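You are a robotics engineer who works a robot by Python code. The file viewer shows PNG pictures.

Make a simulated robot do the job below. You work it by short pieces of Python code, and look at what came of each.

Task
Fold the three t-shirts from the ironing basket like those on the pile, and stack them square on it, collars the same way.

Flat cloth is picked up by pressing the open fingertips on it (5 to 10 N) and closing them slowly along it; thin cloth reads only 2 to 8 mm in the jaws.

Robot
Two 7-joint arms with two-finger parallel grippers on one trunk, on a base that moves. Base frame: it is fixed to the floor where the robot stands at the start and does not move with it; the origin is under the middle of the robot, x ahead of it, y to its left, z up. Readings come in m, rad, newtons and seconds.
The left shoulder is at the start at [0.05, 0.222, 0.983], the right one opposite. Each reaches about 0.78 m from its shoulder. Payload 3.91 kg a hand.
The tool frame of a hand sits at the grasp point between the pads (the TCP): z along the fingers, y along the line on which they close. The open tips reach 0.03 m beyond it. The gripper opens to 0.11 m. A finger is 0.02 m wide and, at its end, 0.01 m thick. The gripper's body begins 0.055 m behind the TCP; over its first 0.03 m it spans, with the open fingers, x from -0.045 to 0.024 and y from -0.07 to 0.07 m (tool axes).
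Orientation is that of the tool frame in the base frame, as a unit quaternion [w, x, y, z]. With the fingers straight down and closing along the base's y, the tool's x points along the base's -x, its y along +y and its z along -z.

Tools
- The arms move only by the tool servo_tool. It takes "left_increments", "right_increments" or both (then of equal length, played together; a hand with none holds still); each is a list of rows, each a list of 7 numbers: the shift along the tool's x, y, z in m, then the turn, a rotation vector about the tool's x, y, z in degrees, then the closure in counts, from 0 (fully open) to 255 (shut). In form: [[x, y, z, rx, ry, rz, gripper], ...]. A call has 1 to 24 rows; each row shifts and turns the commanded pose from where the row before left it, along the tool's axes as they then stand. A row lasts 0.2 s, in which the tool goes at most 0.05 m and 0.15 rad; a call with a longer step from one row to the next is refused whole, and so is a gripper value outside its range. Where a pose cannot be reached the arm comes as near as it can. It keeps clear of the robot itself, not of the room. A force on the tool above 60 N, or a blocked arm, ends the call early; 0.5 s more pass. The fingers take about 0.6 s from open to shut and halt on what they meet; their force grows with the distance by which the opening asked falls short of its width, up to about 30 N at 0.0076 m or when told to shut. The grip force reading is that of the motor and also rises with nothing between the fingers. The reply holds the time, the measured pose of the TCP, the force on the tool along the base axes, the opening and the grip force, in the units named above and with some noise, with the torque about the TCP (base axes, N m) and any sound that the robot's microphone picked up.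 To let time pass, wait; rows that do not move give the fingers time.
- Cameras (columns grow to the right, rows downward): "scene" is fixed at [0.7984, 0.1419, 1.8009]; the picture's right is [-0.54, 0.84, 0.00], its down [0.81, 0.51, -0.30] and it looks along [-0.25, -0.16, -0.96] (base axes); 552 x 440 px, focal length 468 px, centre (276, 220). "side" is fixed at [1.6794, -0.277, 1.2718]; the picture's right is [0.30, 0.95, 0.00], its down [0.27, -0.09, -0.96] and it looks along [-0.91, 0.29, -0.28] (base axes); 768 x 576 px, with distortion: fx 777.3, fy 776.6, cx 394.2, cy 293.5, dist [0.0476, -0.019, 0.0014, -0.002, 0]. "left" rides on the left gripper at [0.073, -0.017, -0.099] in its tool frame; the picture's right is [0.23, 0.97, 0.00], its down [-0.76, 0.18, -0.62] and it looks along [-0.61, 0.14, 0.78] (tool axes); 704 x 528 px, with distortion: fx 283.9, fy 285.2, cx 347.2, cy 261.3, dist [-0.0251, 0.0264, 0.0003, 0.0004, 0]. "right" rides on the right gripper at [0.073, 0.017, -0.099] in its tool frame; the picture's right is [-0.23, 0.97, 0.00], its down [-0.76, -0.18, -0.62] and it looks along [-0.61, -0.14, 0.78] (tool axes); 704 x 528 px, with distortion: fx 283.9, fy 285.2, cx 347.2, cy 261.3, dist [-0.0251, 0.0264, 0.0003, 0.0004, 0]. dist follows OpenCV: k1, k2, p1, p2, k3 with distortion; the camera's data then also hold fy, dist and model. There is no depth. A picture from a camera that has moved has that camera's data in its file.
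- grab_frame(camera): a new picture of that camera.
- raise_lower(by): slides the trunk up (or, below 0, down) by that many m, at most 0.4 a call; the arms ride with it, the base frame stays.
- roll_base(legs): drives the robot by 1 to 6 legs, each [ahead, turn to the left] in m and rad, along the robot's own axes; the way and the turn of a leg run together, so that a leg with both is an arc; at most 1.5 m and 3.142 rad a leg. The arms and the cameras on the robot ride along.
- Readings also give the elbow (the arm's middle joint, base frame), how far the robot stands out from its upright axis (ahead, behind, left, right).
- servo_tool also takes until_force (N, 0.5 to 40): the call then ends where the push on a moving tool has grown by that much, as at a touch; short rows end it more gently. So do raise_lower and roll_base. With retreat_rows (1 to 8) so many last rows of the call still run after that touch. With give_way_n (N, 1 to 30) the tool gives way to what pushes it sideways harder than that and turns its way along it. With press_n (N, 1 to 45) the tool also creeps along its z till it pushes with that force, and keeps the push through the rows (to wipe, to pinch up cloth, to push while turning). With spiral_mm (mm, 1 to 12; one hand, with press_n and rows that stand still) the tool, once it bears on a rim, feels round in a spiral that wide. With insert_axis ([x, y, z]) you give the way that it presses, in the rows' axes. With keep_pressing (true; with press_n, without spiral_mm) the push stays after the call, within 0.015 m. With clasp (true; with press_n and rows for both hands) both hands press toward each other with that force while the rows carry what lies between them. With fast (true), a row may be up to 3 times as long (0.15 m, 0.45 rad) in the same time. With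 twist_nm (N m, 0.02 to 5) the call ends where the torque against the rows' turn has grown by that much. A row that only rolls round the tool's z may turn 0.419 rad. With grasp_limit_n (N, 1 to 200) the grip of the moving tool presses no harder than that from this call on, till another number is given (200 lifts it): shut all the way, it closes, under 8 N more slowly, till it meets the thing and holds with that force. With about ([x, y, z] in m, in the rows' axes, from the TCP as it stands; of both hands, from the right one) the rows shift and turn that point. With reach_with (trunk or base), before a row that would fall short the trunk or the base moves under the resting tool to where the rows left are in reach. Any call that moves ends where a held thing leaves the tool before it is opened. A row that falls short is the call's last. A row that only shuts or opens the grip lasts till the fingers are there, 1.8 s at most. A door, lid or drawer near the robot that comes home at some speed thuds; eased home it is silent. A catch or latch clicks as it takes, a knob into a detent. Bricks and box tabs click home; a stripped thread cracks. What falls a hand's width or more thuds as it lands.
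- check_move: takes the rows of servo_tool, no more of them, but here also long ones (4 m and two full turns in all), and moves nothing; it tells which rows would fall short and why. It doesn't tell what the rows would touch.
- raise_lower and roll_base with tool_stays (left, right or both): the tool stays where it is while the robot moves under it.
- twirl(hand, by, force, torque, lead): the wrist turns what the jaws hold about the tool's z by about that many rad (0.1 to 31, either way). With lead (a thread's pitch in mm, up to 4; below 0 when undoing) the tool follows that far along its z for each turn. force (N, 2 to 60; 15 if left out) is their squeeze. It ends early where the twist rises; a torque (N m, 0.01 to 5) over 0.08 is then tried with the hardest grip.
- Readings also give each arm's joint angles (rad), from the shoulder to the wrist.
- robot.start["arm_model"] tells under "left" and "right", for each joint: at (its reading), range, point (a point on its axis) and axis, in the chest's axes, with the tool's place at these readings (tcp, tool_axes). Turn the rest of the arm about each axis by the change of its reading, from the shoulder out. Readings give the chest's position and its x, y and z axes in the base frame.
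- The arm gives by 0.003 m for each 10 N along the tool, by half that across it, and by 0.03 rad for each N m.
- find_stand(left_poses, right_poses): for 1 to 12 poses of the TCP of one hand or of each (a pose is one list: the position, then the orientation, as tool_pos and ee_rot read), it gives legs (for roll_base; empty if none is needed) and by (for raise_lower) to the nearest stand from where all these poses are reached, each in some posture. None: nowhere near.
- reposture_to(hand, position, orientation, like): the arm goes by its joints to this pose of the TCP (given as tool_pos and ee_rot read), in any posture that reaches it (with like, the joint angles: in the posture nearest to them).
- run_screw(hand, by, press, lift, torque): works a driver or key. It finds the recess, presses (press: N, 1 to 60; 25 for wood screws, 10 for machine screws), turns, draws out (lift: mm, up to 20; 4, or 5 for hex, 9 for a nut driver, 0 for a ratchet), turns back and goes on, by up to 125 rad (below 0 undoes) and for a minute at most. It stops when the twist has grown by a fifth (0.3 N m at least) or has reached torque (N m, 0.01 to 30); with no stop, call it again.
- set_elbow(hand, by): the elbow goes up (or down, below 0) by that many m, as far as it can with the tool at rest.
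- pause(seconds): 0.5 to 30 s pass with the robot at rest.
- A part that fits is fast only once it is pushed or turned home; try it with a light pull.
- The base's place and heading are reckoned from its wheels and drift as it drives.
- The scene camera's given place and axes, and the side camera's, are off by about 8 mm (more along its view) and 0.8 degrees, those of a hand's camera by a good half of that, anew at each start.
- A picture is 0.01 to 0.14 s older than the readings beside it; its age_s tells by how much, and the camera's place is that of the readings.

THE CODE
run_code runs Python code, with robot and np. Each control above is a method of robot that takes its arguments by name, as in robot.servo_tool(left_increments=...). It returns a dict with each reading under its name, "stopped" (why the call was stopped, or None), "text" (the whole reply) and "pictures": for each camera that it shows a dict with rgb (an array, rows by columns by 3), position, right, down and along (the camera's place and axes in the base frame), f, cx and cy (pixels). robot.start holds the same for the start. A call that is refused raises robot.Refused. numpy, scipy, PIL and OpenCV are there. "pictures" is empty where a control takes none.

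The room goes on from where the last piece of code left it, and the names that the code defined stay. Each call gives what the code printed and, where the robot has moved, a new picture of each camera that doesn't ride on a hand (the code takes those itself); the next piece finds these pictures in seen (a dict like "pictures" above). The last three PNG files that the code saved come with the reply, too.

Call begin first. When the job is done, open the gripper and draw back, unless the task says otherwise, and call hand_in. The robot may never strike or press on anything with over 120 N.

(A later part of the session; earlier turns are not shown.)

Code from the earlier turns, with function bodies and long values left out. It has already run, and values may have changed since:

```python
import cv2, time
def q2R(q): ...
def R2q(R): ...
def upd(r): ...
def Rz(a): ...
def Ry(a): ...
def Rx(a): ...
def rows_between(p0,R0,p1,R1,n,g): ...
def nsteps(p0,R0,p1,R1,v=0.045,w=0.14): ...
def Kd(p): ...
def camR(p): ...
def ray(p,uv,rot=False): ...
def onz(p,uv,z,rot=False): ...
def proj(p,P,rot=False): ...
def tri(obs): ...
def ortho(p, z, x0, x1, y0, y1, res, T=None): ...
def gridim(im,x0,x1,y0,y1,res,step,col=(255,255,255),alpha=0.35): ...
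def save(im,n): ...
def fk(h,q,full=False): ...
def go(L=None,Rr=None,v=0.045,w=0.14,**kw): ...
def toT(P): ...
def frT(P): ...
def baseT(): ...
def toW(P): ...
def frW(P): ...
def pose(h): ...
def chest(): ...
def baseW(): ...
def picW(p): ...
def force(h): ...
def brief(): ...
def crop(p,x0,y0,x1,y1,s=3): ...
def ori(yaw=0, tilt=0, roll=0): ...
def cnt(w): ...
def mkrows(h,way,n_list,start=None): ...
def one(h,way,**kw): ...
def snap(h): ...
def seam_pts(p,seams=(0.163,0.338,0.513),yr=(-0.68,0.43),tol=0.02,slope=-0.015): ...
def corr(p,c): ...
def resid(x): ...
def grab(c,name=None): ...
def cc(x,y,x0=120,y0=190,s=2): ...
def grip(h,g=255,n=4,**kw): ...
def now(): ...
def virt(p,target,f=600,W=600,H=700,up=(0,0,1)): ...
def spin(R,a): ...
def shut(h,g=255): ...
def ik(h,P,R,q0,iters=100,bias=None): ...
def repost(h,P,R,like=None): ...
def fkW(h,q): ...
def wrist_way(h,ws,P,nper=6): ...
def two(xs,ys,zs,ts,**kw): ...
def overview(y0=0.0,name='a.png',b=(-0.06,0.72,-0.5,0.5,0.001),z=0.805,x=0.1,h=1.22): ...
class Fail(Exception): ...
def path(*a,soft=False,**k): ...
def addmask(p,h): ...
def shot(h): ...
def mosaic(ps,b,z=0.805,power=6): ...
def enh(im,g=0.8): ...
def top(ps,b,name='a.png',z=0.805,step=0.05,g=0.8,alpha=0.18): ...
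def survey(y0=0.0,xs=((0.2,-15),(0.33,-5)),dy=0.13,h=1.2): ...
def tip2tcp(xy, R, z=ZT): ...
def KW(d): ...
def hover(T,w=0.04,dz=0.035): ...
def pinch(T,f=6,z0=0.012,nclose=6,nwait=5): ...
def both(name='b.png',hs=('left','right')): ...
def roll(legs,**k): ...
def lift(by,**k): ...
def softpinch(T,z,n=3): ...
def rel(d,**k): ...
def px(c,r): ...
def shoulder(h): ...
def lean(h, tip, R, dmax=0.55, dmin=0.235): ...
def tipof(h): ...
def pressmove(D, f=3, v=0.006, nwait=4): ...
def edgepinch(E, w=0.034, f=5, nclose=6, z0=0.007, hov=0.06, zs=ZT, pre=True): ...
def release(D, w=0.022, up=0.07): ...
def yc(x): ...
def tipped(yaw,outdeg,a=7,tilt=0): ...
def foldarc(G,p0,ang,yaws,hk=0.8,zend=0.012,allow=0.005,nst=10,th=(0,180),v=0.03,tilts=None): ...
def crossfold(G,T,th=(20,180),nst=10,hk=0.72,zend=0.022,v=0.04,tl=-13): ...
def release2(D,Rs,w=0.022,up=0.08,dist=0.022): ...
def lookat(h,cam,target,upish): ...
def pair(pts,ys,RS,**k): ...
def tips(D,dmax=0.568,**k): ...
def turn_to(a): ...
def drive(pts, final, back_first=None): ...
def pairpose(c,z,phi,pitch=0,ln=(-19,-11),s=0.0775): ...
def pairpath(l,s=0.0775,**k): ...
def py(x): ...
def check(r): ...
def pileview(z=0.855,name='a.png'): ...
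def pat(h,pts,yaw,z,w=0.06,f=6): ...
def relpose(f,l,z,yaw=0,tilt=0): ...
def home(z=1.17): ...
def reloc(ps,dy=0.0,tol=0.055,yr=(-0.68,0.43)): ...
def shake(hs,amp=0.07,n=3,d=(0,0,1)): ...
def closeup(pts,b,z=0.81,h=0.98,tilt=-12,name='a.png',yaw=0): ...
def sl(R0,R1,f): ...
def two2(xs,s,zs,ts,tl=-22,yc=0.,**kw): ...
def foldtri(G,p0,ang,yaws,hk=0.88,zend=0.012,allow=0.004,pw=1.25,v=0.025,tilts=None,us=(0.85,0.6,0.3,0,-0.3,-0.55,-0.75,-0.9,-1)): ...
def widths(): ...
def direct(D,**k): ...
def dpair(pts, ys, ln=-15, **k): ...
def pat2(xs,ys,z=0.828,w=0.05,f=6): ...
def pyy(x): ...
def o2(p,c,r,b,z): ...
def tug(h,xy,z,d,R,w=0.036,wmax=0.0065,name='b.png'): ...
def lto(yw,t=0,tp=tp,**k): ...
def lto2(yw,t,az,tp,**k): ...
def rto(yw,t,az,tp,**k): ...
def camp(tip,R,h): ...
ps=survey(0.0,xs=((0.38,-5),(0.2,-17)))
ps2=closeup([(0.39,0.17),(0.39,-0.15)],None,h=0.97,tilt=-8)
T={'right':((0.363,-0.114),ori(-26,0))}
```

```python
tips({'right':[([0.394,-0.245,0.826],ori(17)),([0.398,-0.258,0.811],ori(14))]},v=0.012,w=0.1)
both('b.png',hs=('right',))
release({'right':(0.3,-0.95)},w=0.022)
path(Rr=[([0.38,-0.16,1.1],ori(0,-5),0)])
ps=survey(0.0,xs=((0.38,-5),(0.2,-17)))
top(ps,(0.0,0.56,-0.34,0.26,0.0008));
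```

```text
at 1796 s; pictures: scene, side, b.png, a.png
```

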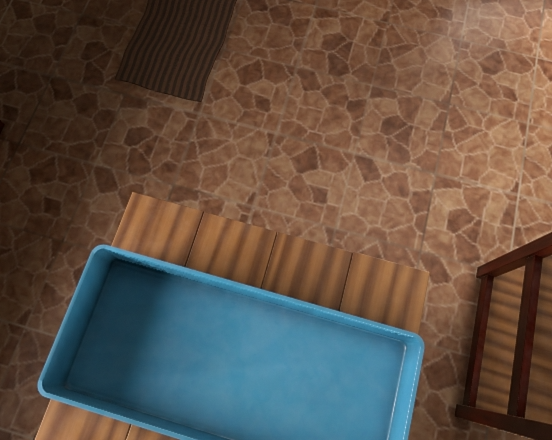

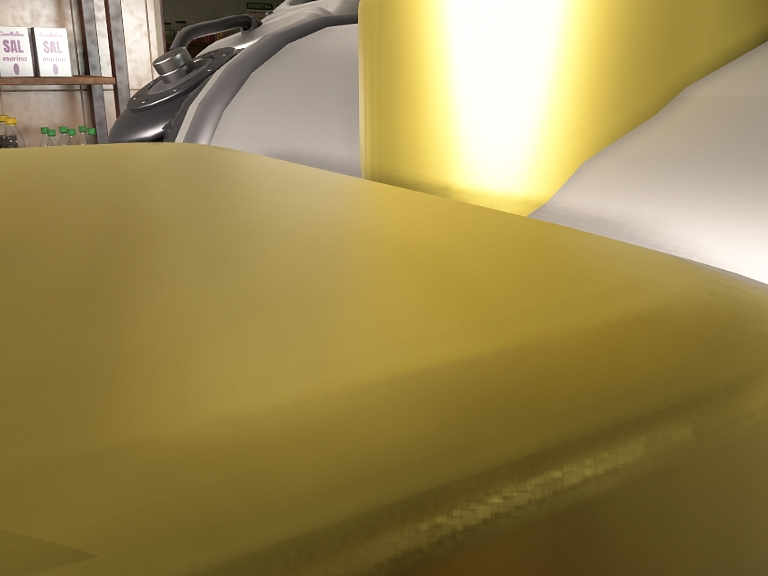

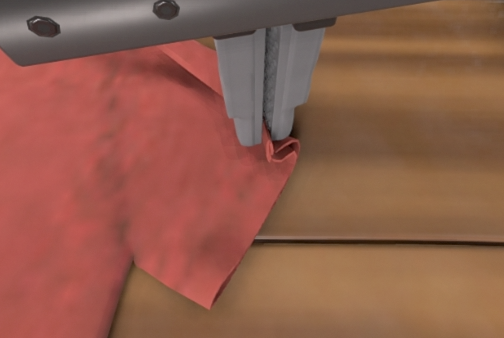

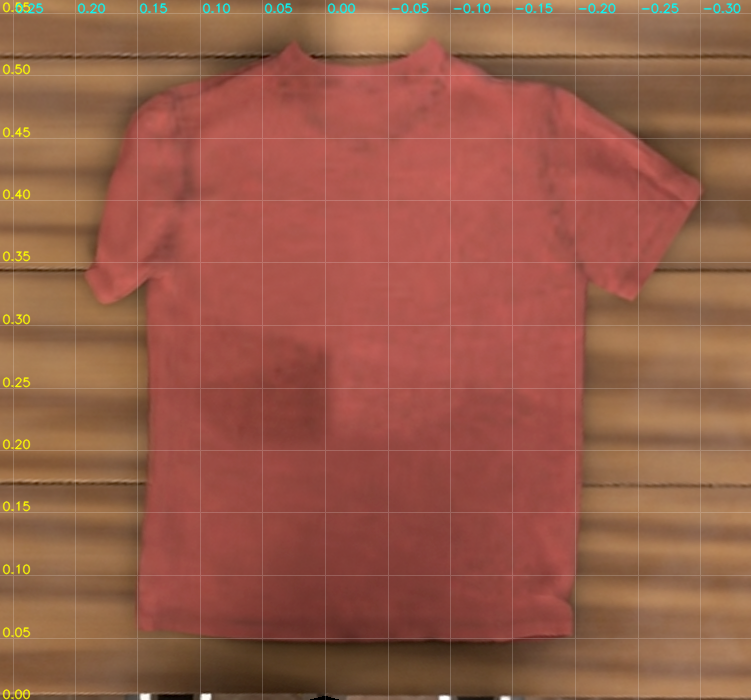

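```python
tips({'left':[([0.41,0.18,0.90],0,cnt(0.042))],'right':[([0.13,0.0,0.98],ori(0,-10),cnt(0.042))]})
edgepinch({'left':((0.405,0.153),90,tipped(0,90,8)),'right':((0.075,0.126),90,tipped(0,90,6,-10))},w=0.042,f=6,z0=0.009,nclose=7); brief(); both('a.png');
```

```text
left tip [0.404 0.152 0.804] w 0.0026 gf 30.2 F [0.5 1.4 5.5]
right tip [0.074 0.126 0.804] w 0.0027 gf 30.3 F [-0.2  1.9  4.6]
  L [0.404 0.157 0.834] z [ 0.01 -0.14 -0.99] y [-0.    0.99 -0.14] F [0.5 1.4 5.5] w 0.0026 gf 30.2 q [ 1.3   0.36 -1.84  0.9  -1.42  1.05 -2.62]
  R [0.08  0.129 0.833] z [-0.17 -0.1  -0.98] y [ 0.   1.  -0.1] F [-0.2  1.9  4.6] w 0.0027 gf 30.3 q [ 1.24 -0.3  -2.    1.4  -1.65  1.27 -1.38]
  t 1802.9 base [-0.155  0.001 -0.787] chest z 1.2248
at 1803 s; pictures: scene, side, a.png
```

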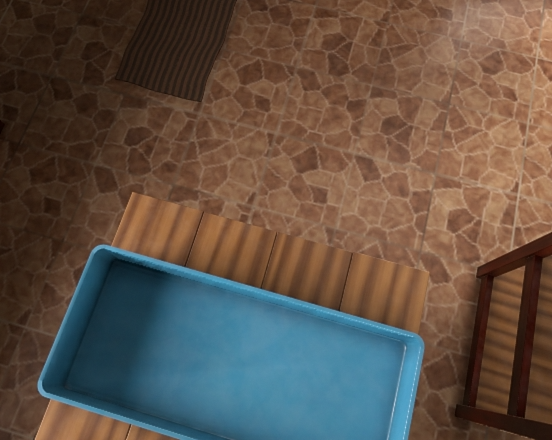

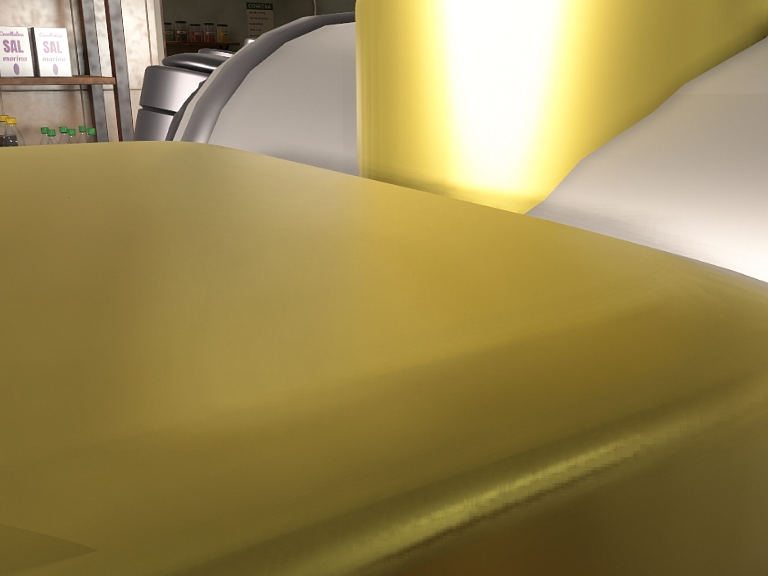

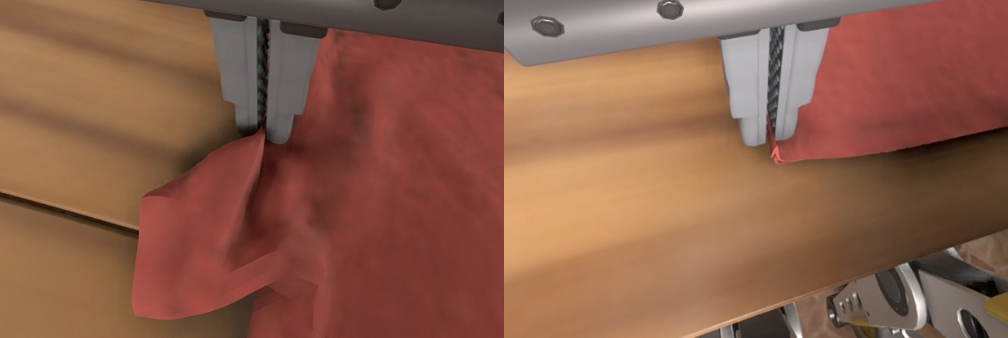

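```python
G={'left':np.array([0.407,0.152]),'right':np.array([0.072,0.126])}
foldtri(G,(0.3,0.061),-0.5,{'left':(0,0),'right':(0,0)},zend={'left':0.016,'right':0.013},tilts={'right':-10}); brief(); both('b.png')
release({'left':(0,-1),'right':(0,-1)},w=0.02)
tips({'left':[([0.40,0.10,1.0],0)],'right':[([0.13,-0.13,1.0],ori(0,-10))]})
ps=survey(-0.02,xs=((0.38,-5),(0.2,-17)))
top(ps,(0.0,0.58,-0.34,0.16,0.0007),z=0.808);
```

```text
L [ 0.402 -0.026  0.843] z [ 0.14 -0.07 -0.99] y [ 0.    1.   -0.07] F [-0.2  0.2  1.5] w 0.0026 gf 29.8 q [ 1.3  -0.12 -1.91  0.67 -1.57  1.03 -2.29]
  R [0.076 0.003 0.84 ] z [-0.18 -0.   -0.98] y [ 0.  1. -0.] F [-0.   0.8 -0.2] w 0.0027 gf 29.9 q [ 1.33  0.15 -2.06  1.93 -1.83  1.13 -1.3 ]
  t 1806.5 base [-0.155  0.001 -0.787] chest z 1.2248
at 1815 s; pictures: scene, side, b.png, a.png
```

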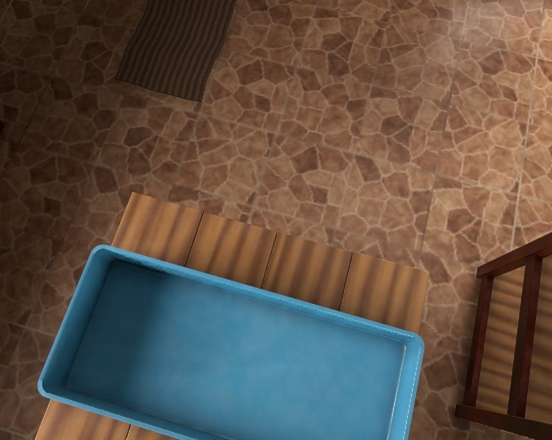

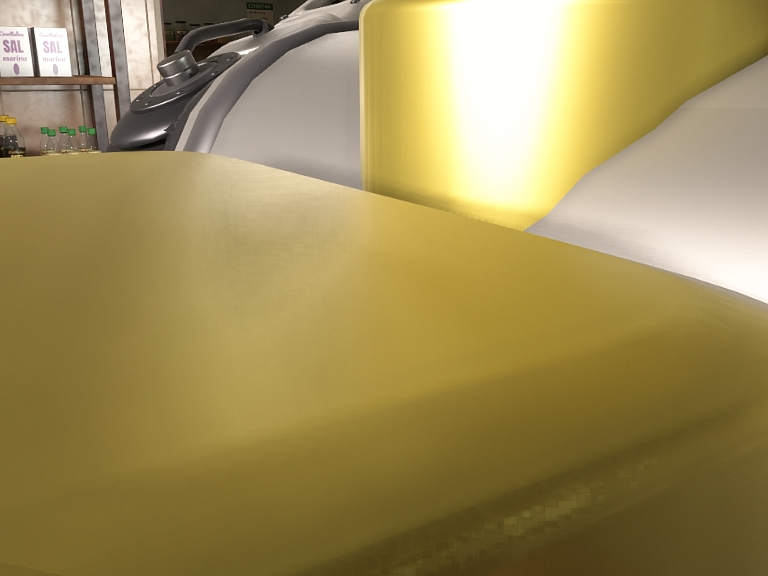

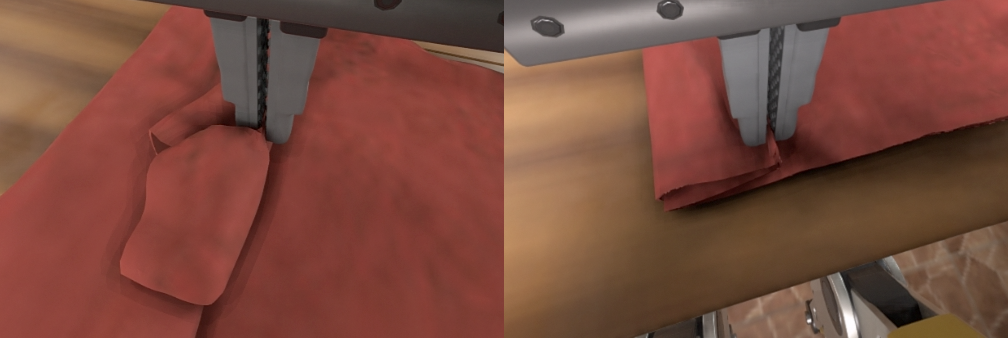

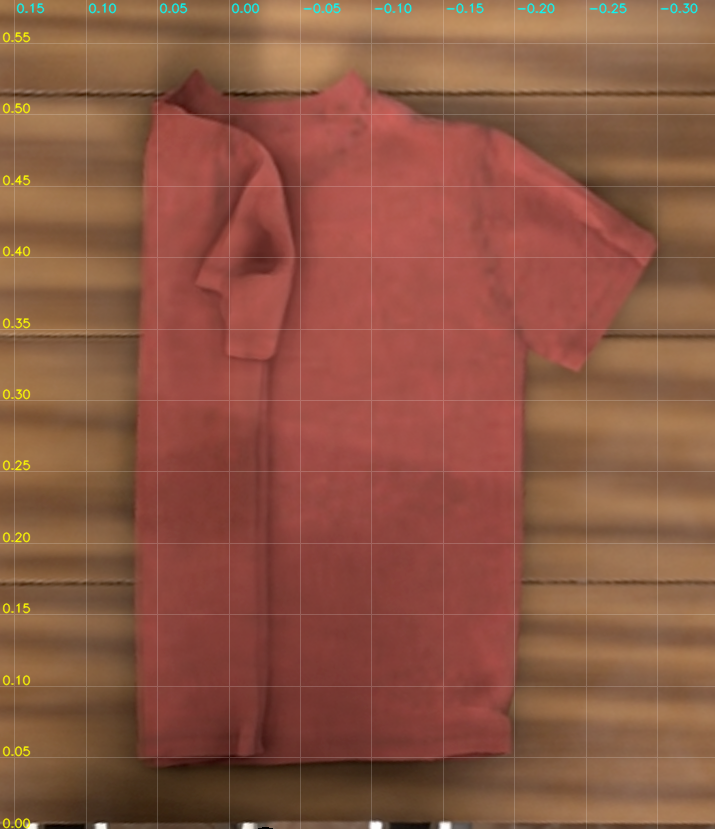

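```python
path(L=[([0.37,0.04,0.94],ori(0,-5),0)],Rr=[([0.25,-0.25,1.1],ori(0,-10),0)]); upd(robot.pause(seconds=0.5)); pa=shot('left')
path(L=[([0.37,-0.02,0.94],ori(40,0),0)]); upd(robot.pause(seconds=0.5)); pb=shot('left')
va=virt(pa,[0.39,-0.005,0.815],f=700,W=500,H=550); vb=virt(pb,[0.39,-0.005,0.815],f=700,W=500,H=550)
save(enh(np.hstack([va['rgb'],vb['rgb']]),0.8),'a.png')
```

```text
at 1820 s; pictures: scene, side, a.png
```

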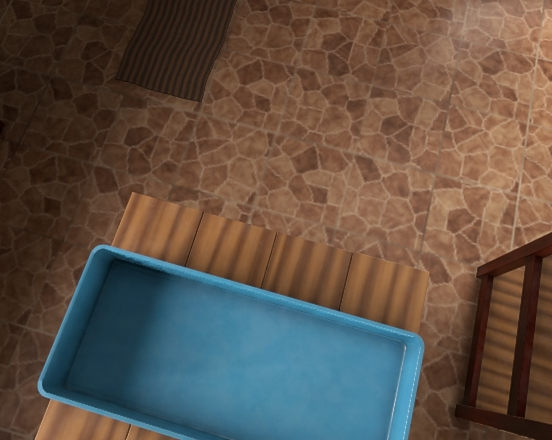

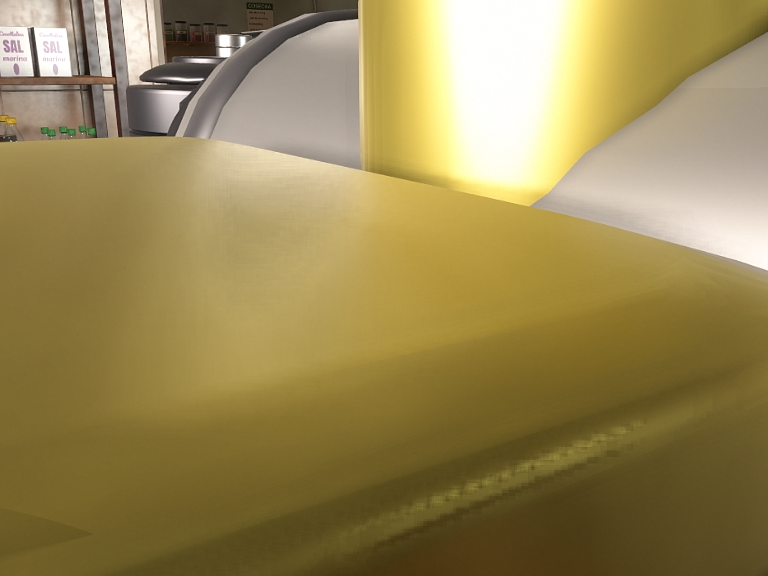

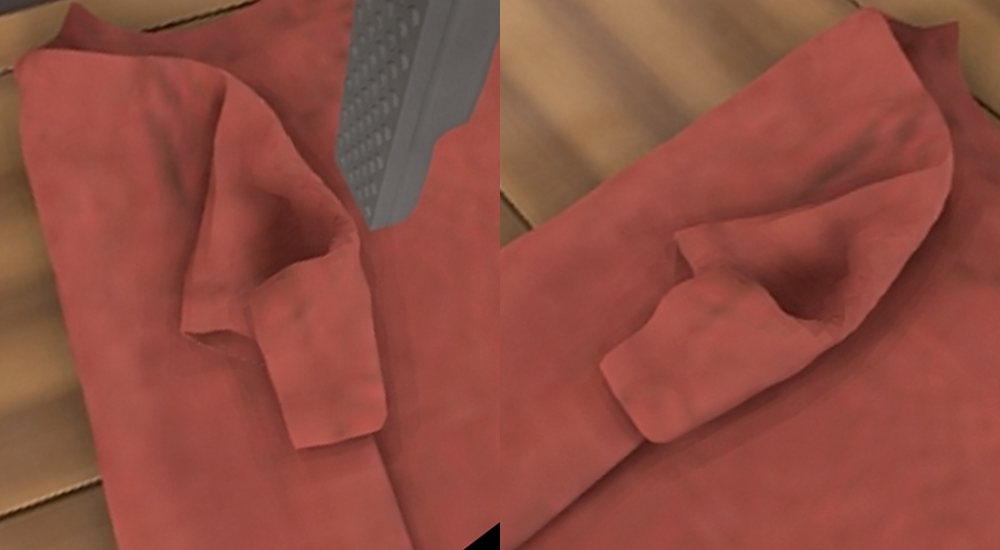

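```python
A=tri([(va,(181,331),0),(vb,(175,234),0)]); print(A,tri([(va,(296,448),0),(vb,(99,364),0)]),tri([(va,(226,76),0),(vb,(449,162),0)]),tri([(va,(385,425),0),(vb,(155,442),0)]))
z=max(0.813,A[0][2]-0.006); print(z)
T={'left':((A[0][0]+0.008,A[0][1]-0.009),ori(-22,0))}
tips({'left':[([*T['left'][0],0.86],ori(-22),cnt(0.03)),([*T['left'][0],z],ori(-22))]},v=[0.04,0.012],w=0.14); shut('left'); print(widths(),tipof('left'),force('left'))
rel({'left':[0.002,-0.01,0.018]},v=0.01); both('a.png',hs=('left',)); print(widths())
```

```text
(array([0.379, 0.024, 0.816]), [0.0010279036828473517, 0.0010279036828473285]) (array([0.331, 0.002, 0.821]), [0.0012418237384673072, 0.0012418237384673552]) (array([ 0.468, -0.022,  0.823]), [0.001879516056202121, 0.0018795160562021921]) (array([ 0.329, -0.028,  0.815]), [0.0013815088473628236, 0.0013815088473628251])
0.813
(0.0024, 0.1097) [0.387 0.013 0.812] [ 0.036 -0.446 -0.9  ]
(0.0024, 0.1097)
at 1825 s; pictures: scene, side, a.png
```

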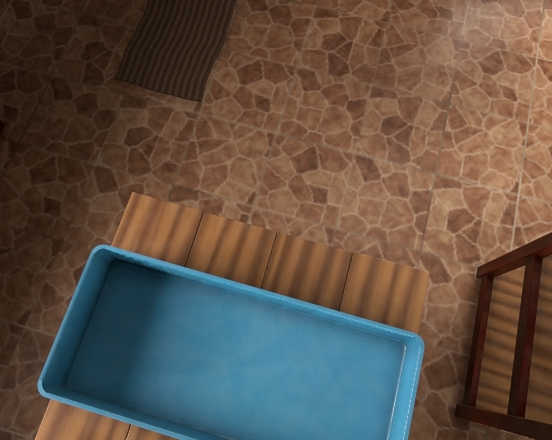

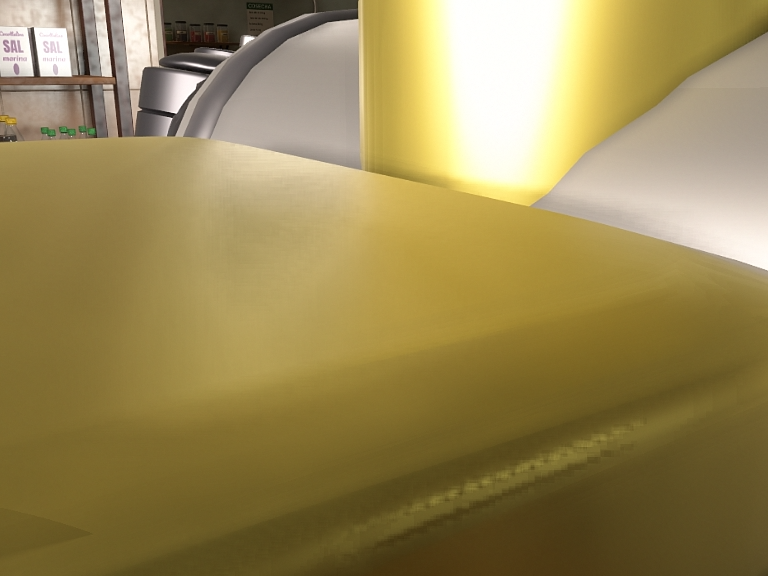

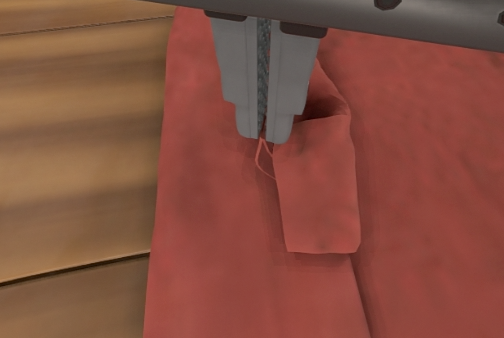

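```python
tips({'left':[([0.392,-0.025,0.86],ori(0)),([0.40,-0.065,0.847],ori(20)),([0.407,-0.09,0.815],ori(40))]},v=0.013,w=0.1); both('b.png',hs=('left',)); print(force('left'))
shut('left',cnt(0.022)); rel({'left':[0.005,-0.008,0.012]},v=0.008); rel({'left':[0.005,-0.006,0.06]},v=0.02)
tips({'left':[([0.40,0.10,1.0],0)]})
ps=survey(-0.02,xs=((0.38,-5),(0.2,-17)))
top(ps,(0.0,0.58,-0.34,0.16,0.0007),z=0.808);
```

```text
[0.112 0.278 0.6  ]
at 1836 s; pictures: scene, side, b.png, a.png
```

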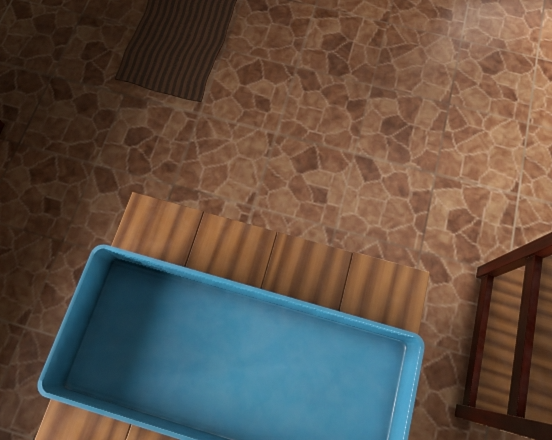

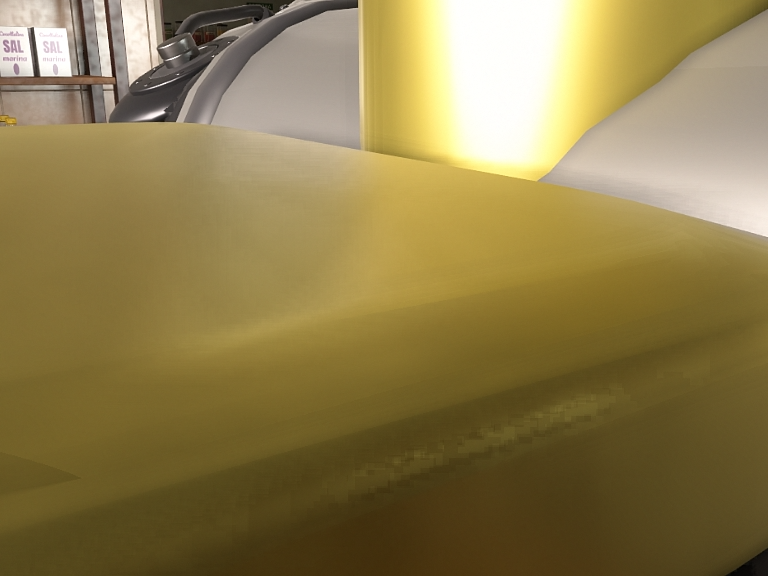

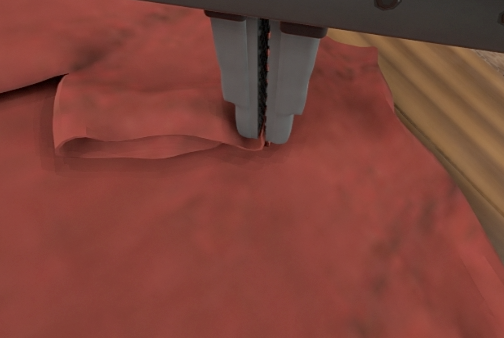

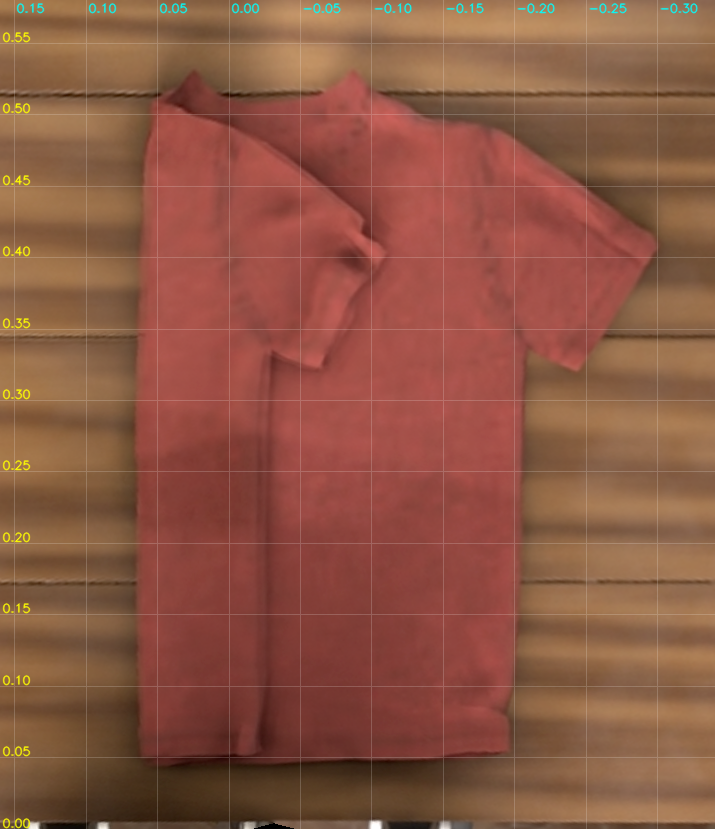

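```python
roll([[0,-0.15]]); print(baseW())
tips({'right':[([0.40,-0.28,0.92],0,cnt(0.08))],'left':[([0.15,-0.02,1.0],ori(0,-7),cnt(0.08))]})
tips({'left':[([0.085,-0.175,0.92],ori(0,-7),cnt(0.08))]}); upd(robot.pause(seconds=0.5))
top([shot('left'),shot('right')],(0.0,0.50,-0.36,-0.04,0.0006),z=0.804,step=0.02);
R=tipped(0,-90,6,-7); path(L=[(np.array([0.07,-0.194,0.86])-R[:,2]*0.03,R),(np.array([0.07,-0.194,0.803])-R[:,2]*0.03,R)],dry=True)
```

```text
[-0.152  0.003 -8.981]
every row is in reach
at 1843 s; pictures: scene, side, a.png
```

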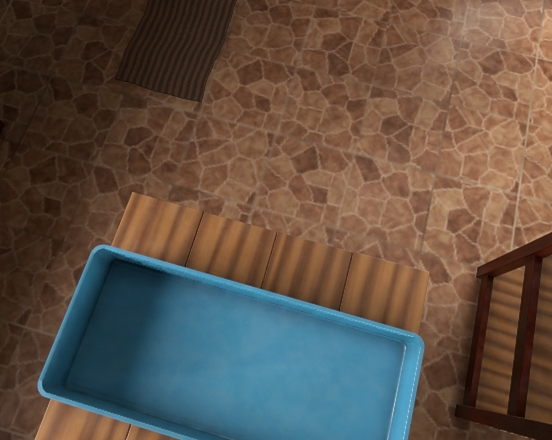

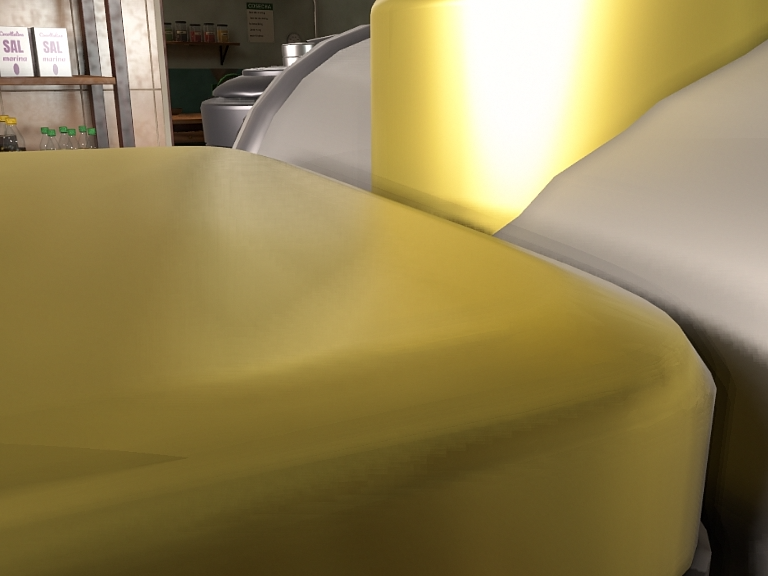

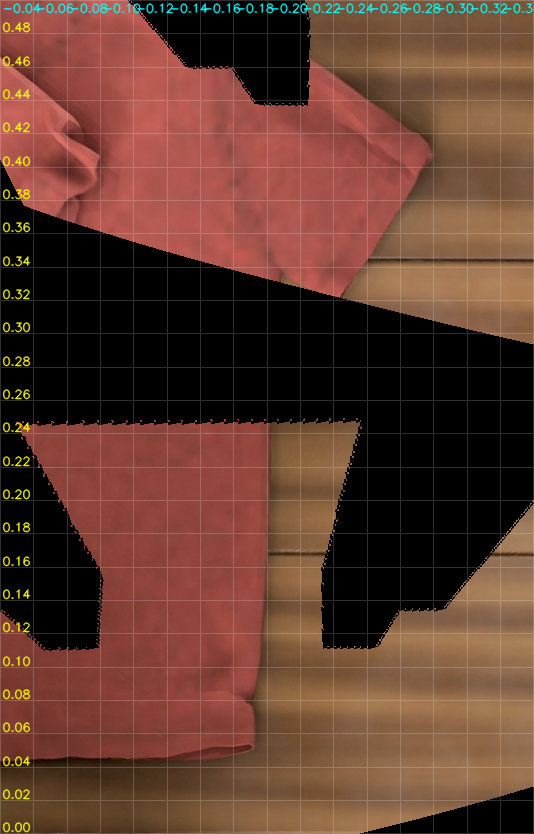

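```python
edgepinch({'right':((0.405,-0.274),-90,tipped(0,-90,6)),'left':((0.068,-0.170),-90,tipped(0,-90,6,-7))},w=0.042,f=6,z0=0.008,nclose=7)
print(widths())
if min(widths())>0.0015:
    G={'right':np.array([0.407,-0.275]),'left':np.array([0.064,-0.171])}
    foldtri(G,(0.3,-0.122),0.0,{'left':(0,0),'right':(0,0)},zend={'right':0.02,'left':0.014},tilts={'left':-7},allow=0.006); brief(); print(tipof('left'),tipof('right')); both('b.png')
    release({'left':(0,1),'right':(0,1)},w=0.02)
    tips({'right':[([0.42,-0.12,1.0],0)],'left':[([0.13,0.11,1.0],ori(0,-10))]})
    roll([[0,0.155]]); print(baseW())
    ps=survey(-0.03,xs=((0.38,-5),(0.2,-17)))
    top(ps,(0.0,0.58,-0.22,0.18,0.0007),z=0.81);
```

```text
!! right hand out of reach, approached as far as the arm can: row 2 (row 2: joint 7 at its end (1 is at the shoulder); short by 0.0 m and 0.0 rad)
right tip [ 0.404 -0.296  0.804] w 0.0416 gf 0.1 F [ 0.7 -0.1  0.5]
left tip [ 0.066 -0.191  0.805] w 0.0419 gf 0.1 F [-0.2 -0.3 -0.7]
(0.0419, 0.0416)
  L [ 0.069 -0.077  0.844] z [-0.12  0.   -0.99] y [0. 1. 0.] F [ 0.1 -0.9  0. ] w 0.0025 gf 30.1 q [ 1.33  0.03 -2.03  1.86 -1.85  1.15 -1.07]
  R [0.397 0.022 0.849] z [ 0.28  0.13 -0.95] y [-0.02  0.99  0.12] F [-1.  -0.6  0.3] w 0.0015 gf 30.1 q [ 1.25 -0.23 -1.8   0.67 -1.79  0.95 -2.29]
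  t 1850.3 base [-0.152  0.003 -8.981] chest z 1.2213
[ 0.065 -0.077  0.814] [0.405 0.025 0.821]
[-0.154  0.003 -0.215]
at 1863 s; pictures: scene, side, b.png, a.png
```

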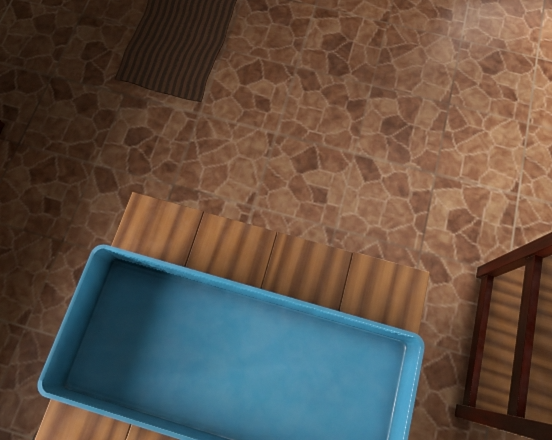

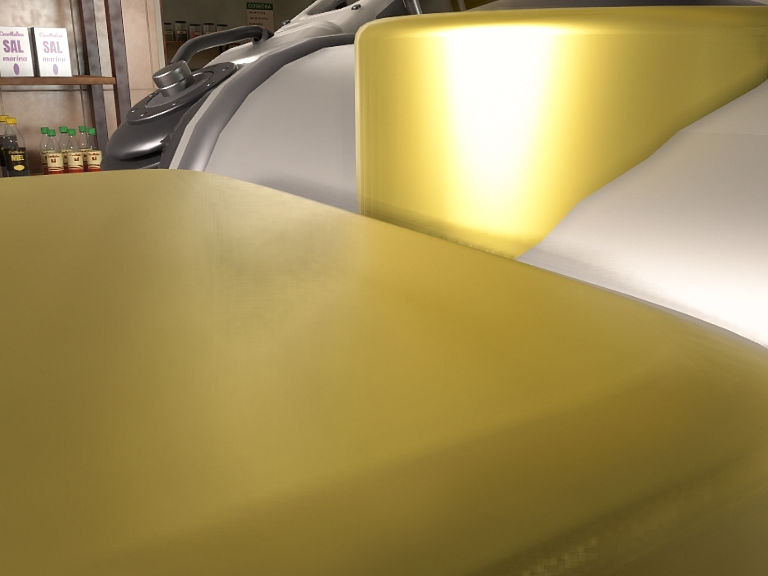

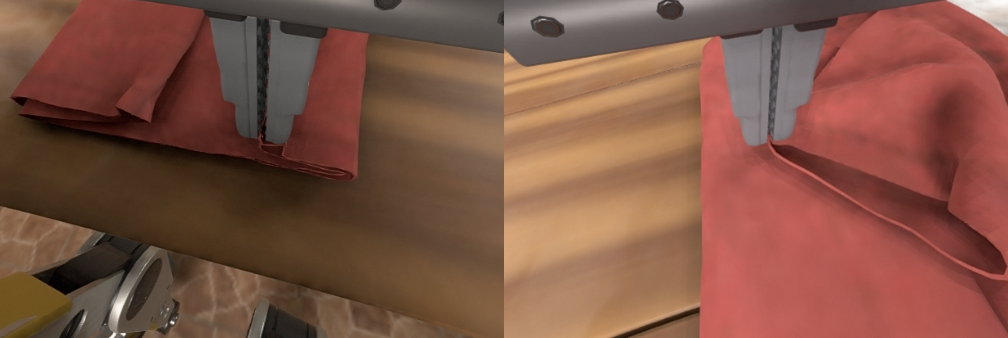

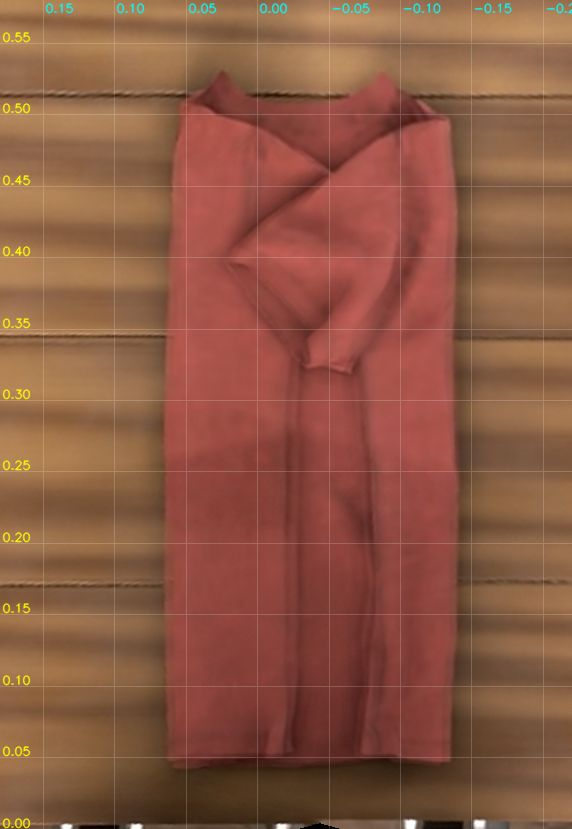

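```python
T={'right':((0.396,0.007),ori(0,0)),'left':((0.068,-0.082),ori(0,-7))}
tips({'right':[([0.396,0.007,0.87],ori(0),cnt(0.032))],'left':[([0.08,-0.08,0.87],ori(0,-7),cnt(0.032))]})
both('b.png')
tips({'right':[([0.396,0.007,0.8135],ori(0))],'left':[([0.068,-0.082,0.8085],ori(0,-7))]},v=0.013); shut(['left','right']); print(widths(),tipof('left'),tipof('right'))
rel({'left':[0,0.004,0.008],'right':[0,0.004,0.01]},v=0.008); print(widths()); both('a.png');
```

```text
(0.0033, 0.0021) [ 0.07  -0.081  0.809] [0.397 0.006 0.814]
(0.0033, 0.0021)
at 1869 s; pictures: scene, side, b.png, a.png
```

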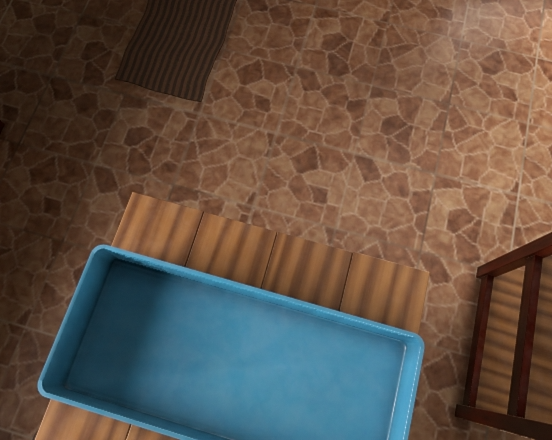

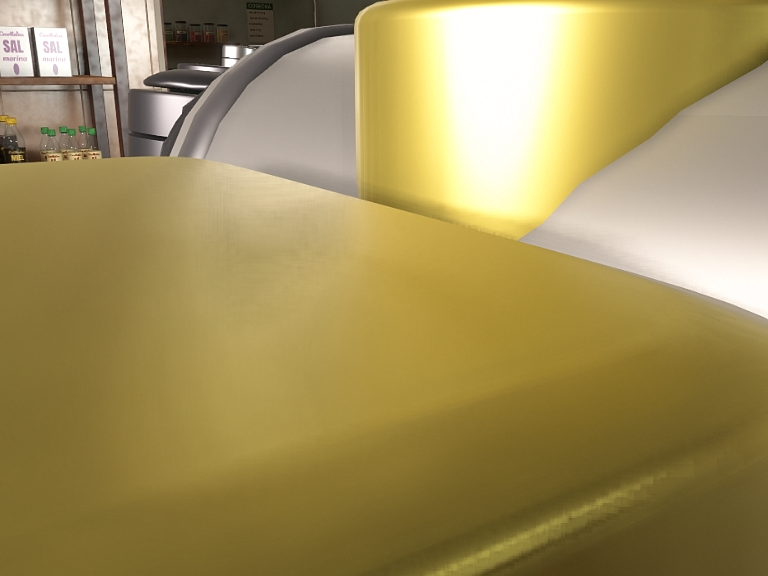

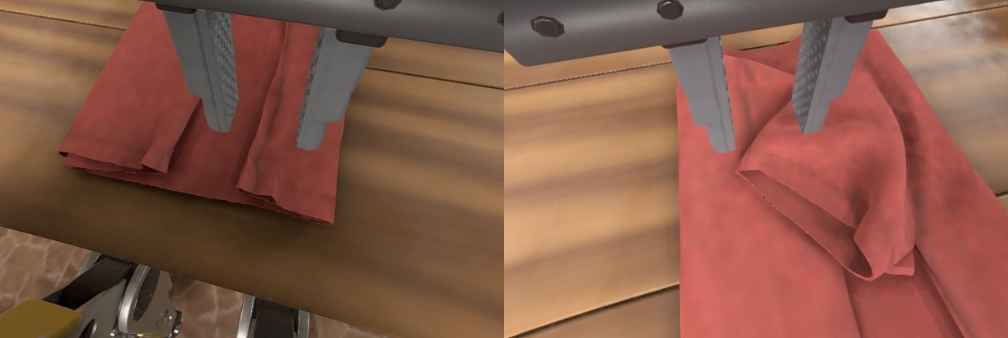

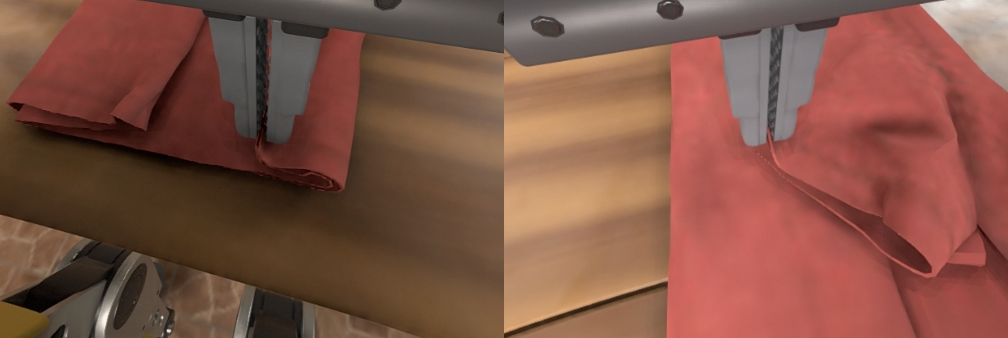

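```python
tips({'right':[([0.402,0.018,0.832],ori(0)),([0.406,0.031,0.824],ori(0))],'left':[([0.066,-0.071,0.822],ori(0,-7)),([0.064,-0.063,0.816],ori(0,-7))]},v=0.007)
upd(robot.pause(seconds=0.5)); pl=shot('left');pr=shot('right')
b=(0.02,0.54,-0.18,0.10,0.0007)
save(np.hstack([gridim(enh(ortho(x,0.807,*b),0.8),*b,0.02,alpha=.2) for x in (pl,pr)]),'a.png')
```

```text
at 1871 s; pictures: scene, side, a.png
```

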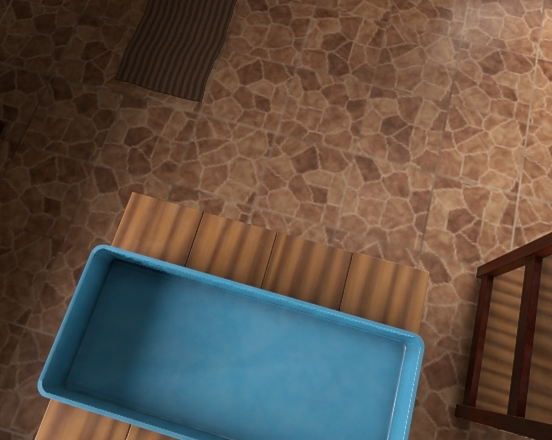

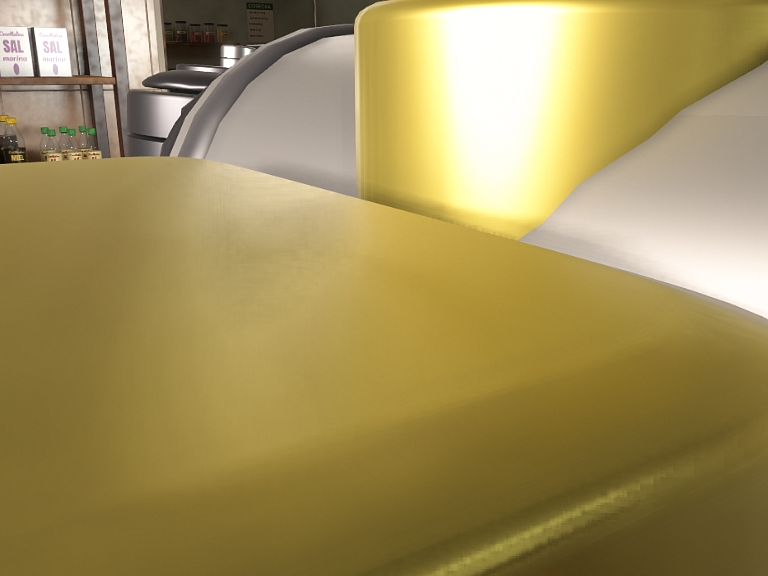

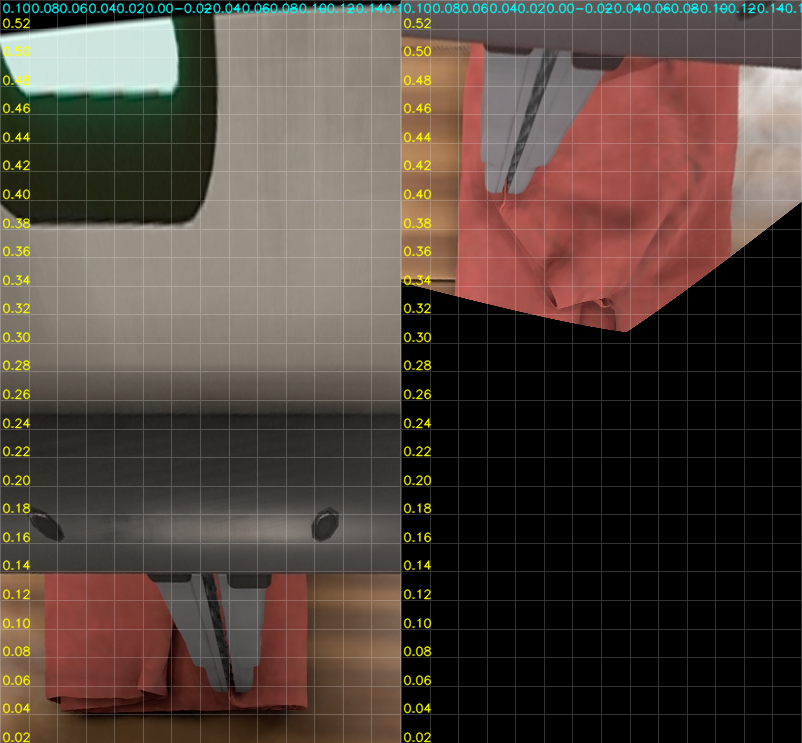

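```python
tips({'right':[([0.406,0.032,0.82],ori(0))],'left':[([0.064,-0.07,0.812],ori(0,-7))]},v=0.006)
shut(['left','right'],cnt(0.02)); rel({'left':[0,0.012,0.008],'right':[0,0.012,0.008]},v=0.008); rel({'left':[0,0.008,0.06],'right':[0,0.008,0.06]},v=0.02)
tips({'right':[([0.42,-0.12,1.0],0)],'left':[([0.13,0.11,1.0],ori(0,-10))]})
ps=survey(-0.03,xs=((0.38,-5),(0.2,-17)))
top(ps,(0.0,0.58,-0.22,0.18,0.0007),z=0.81);
```

```text
at 1885 s; pictures: scene, side, a.png
```

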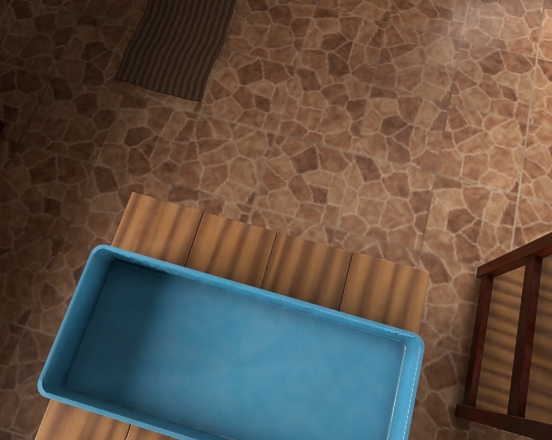

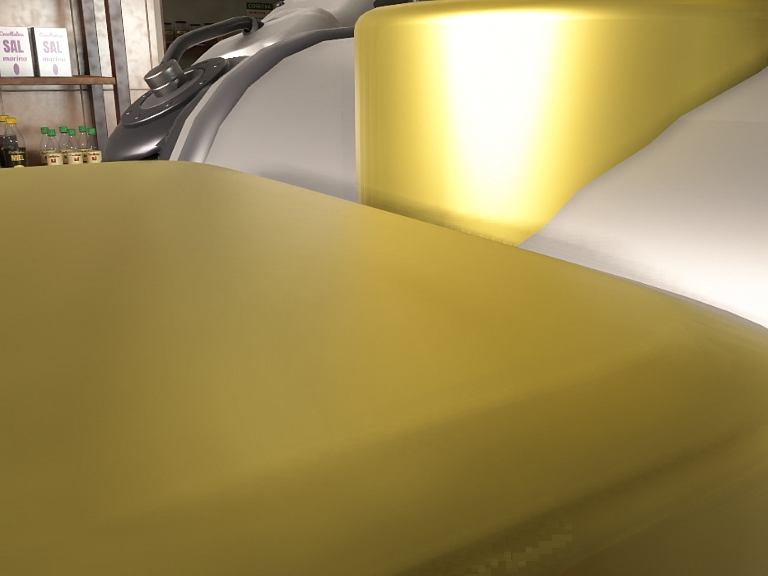

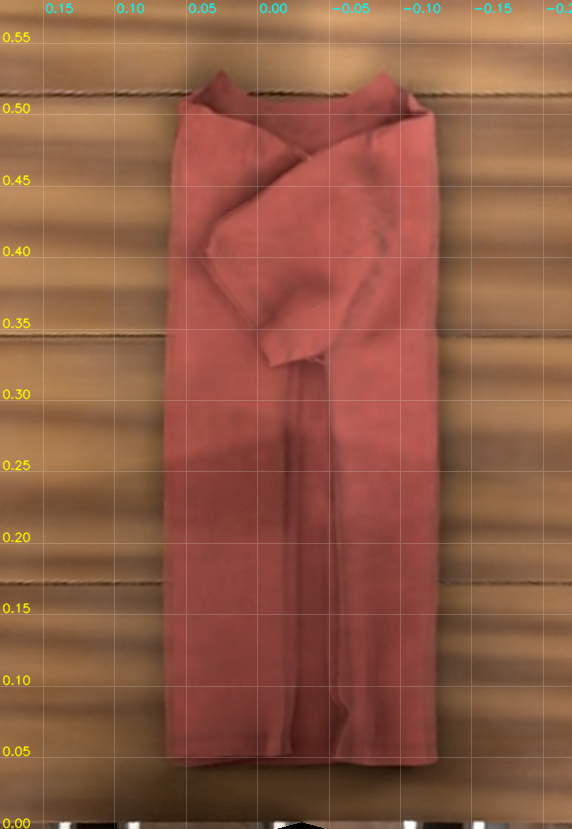

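```python
RS={'left':tipped(90,180,13,-15),'right':tipped(-90,180,13,-15)}
yl,yr=0.044,-0.106
D={'left':[([0.12,0.08,0.92],ori(60,-15),cnt(0.042)),([0.075,0.05,0.86],ori(90,-15)),([0.054,yl,0.83],RS['left'])],
   'right':[([0.12,-0.14,0.92],ori(-60,-15),cnt(0.042)),([0.075,-0.11,0.86],ori(-90,-15)),([0.054,yr,0.83],RS['right'])]}
direct(D,w=0.14,dry=True)
for h,y in (('left',yl),('right',yr)): print(RS[h][:,2],lean(h,[0.054,y,0.811],RS[h],0.568)[1][:,2])
```

```text
every row is in reach
[ 0.217 -0.259 -0.941] [ 0.217 -0.259 -0.941]
[ 0.217  0.259 -0.941] [ 0.217  0.259 -0.941]
at 1885 s; pictures: scene, side
```

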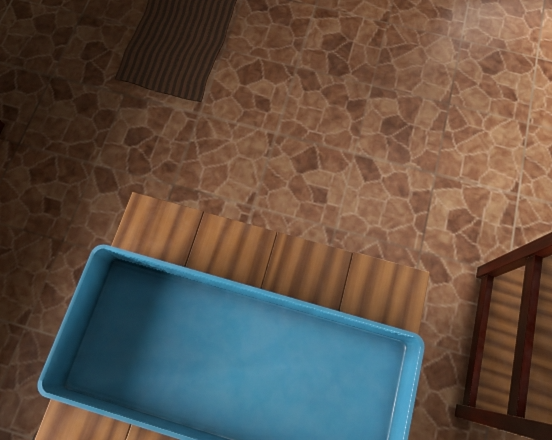

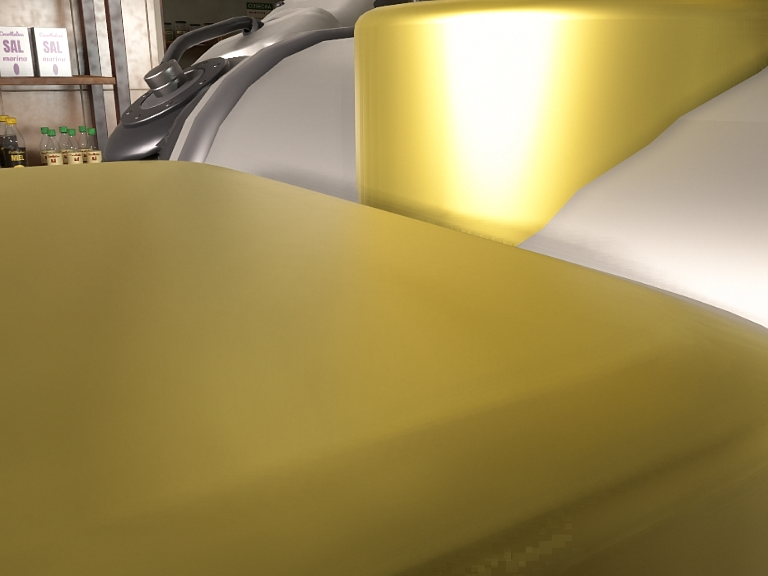

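```python
direct(D,w=0.14)
edgepinch({'left':((0.075,yl),180,RS['left']),'right':((0.075,yr),180,RS['right'])},w=0.042,f=7,z0=0.011,nclose=8,pre=False)
if 0.0015<min(widths()) and max(widths())<0.012:
    dpair([(0.072,0.825,0),(0.08,0.855,15)],(yl,yr),v=0.012); brief()
ps=[grab(h) for h in ('left','right')]
save(np.hstack([cv2.resize(enh(p['rgb'][::-1,::-1][270:528,250:450],0.6),None,fx=2.6,fy=2.6,interpolation=cv2.INTER_CUBIC) for p in ps]),'a.png')
```

```text
left tip [0.073 0.043 0.807] w 0.003 gf 30.3 F [-1.3  0.5  7.8]
right tip [ 0.074 -0.103  0.805] w 0.0048 gf 3.6 F [-3.1 -2.   4.1]
  L [0.088 0.051 0.88 ] z [-0.25 -0.25 -0.94] y [-0.97  0.06  0.24] F [ 0.3 -0.6  0.1] w 0.003 gf 29.8 q [ 1.5   0.51 -2.13  2.14 -1.7   0.84 -0.01]
  R [ 0.09  -0.115  0.881] z [-0.25  0.25 -0.93] y [ 0.97  0.07 -0.24] F [ 0.4 -0.1 -0.8] w 0.0035 gf 30.3 q [ 1.12  0.88 -1.72  2.22 -1.79  1.17 -0.29]
  t 1894.4 base [-0.154  0.003 -0.215] chest z 1.2192
at 1894 s; pictures: scene, side, a.png
```

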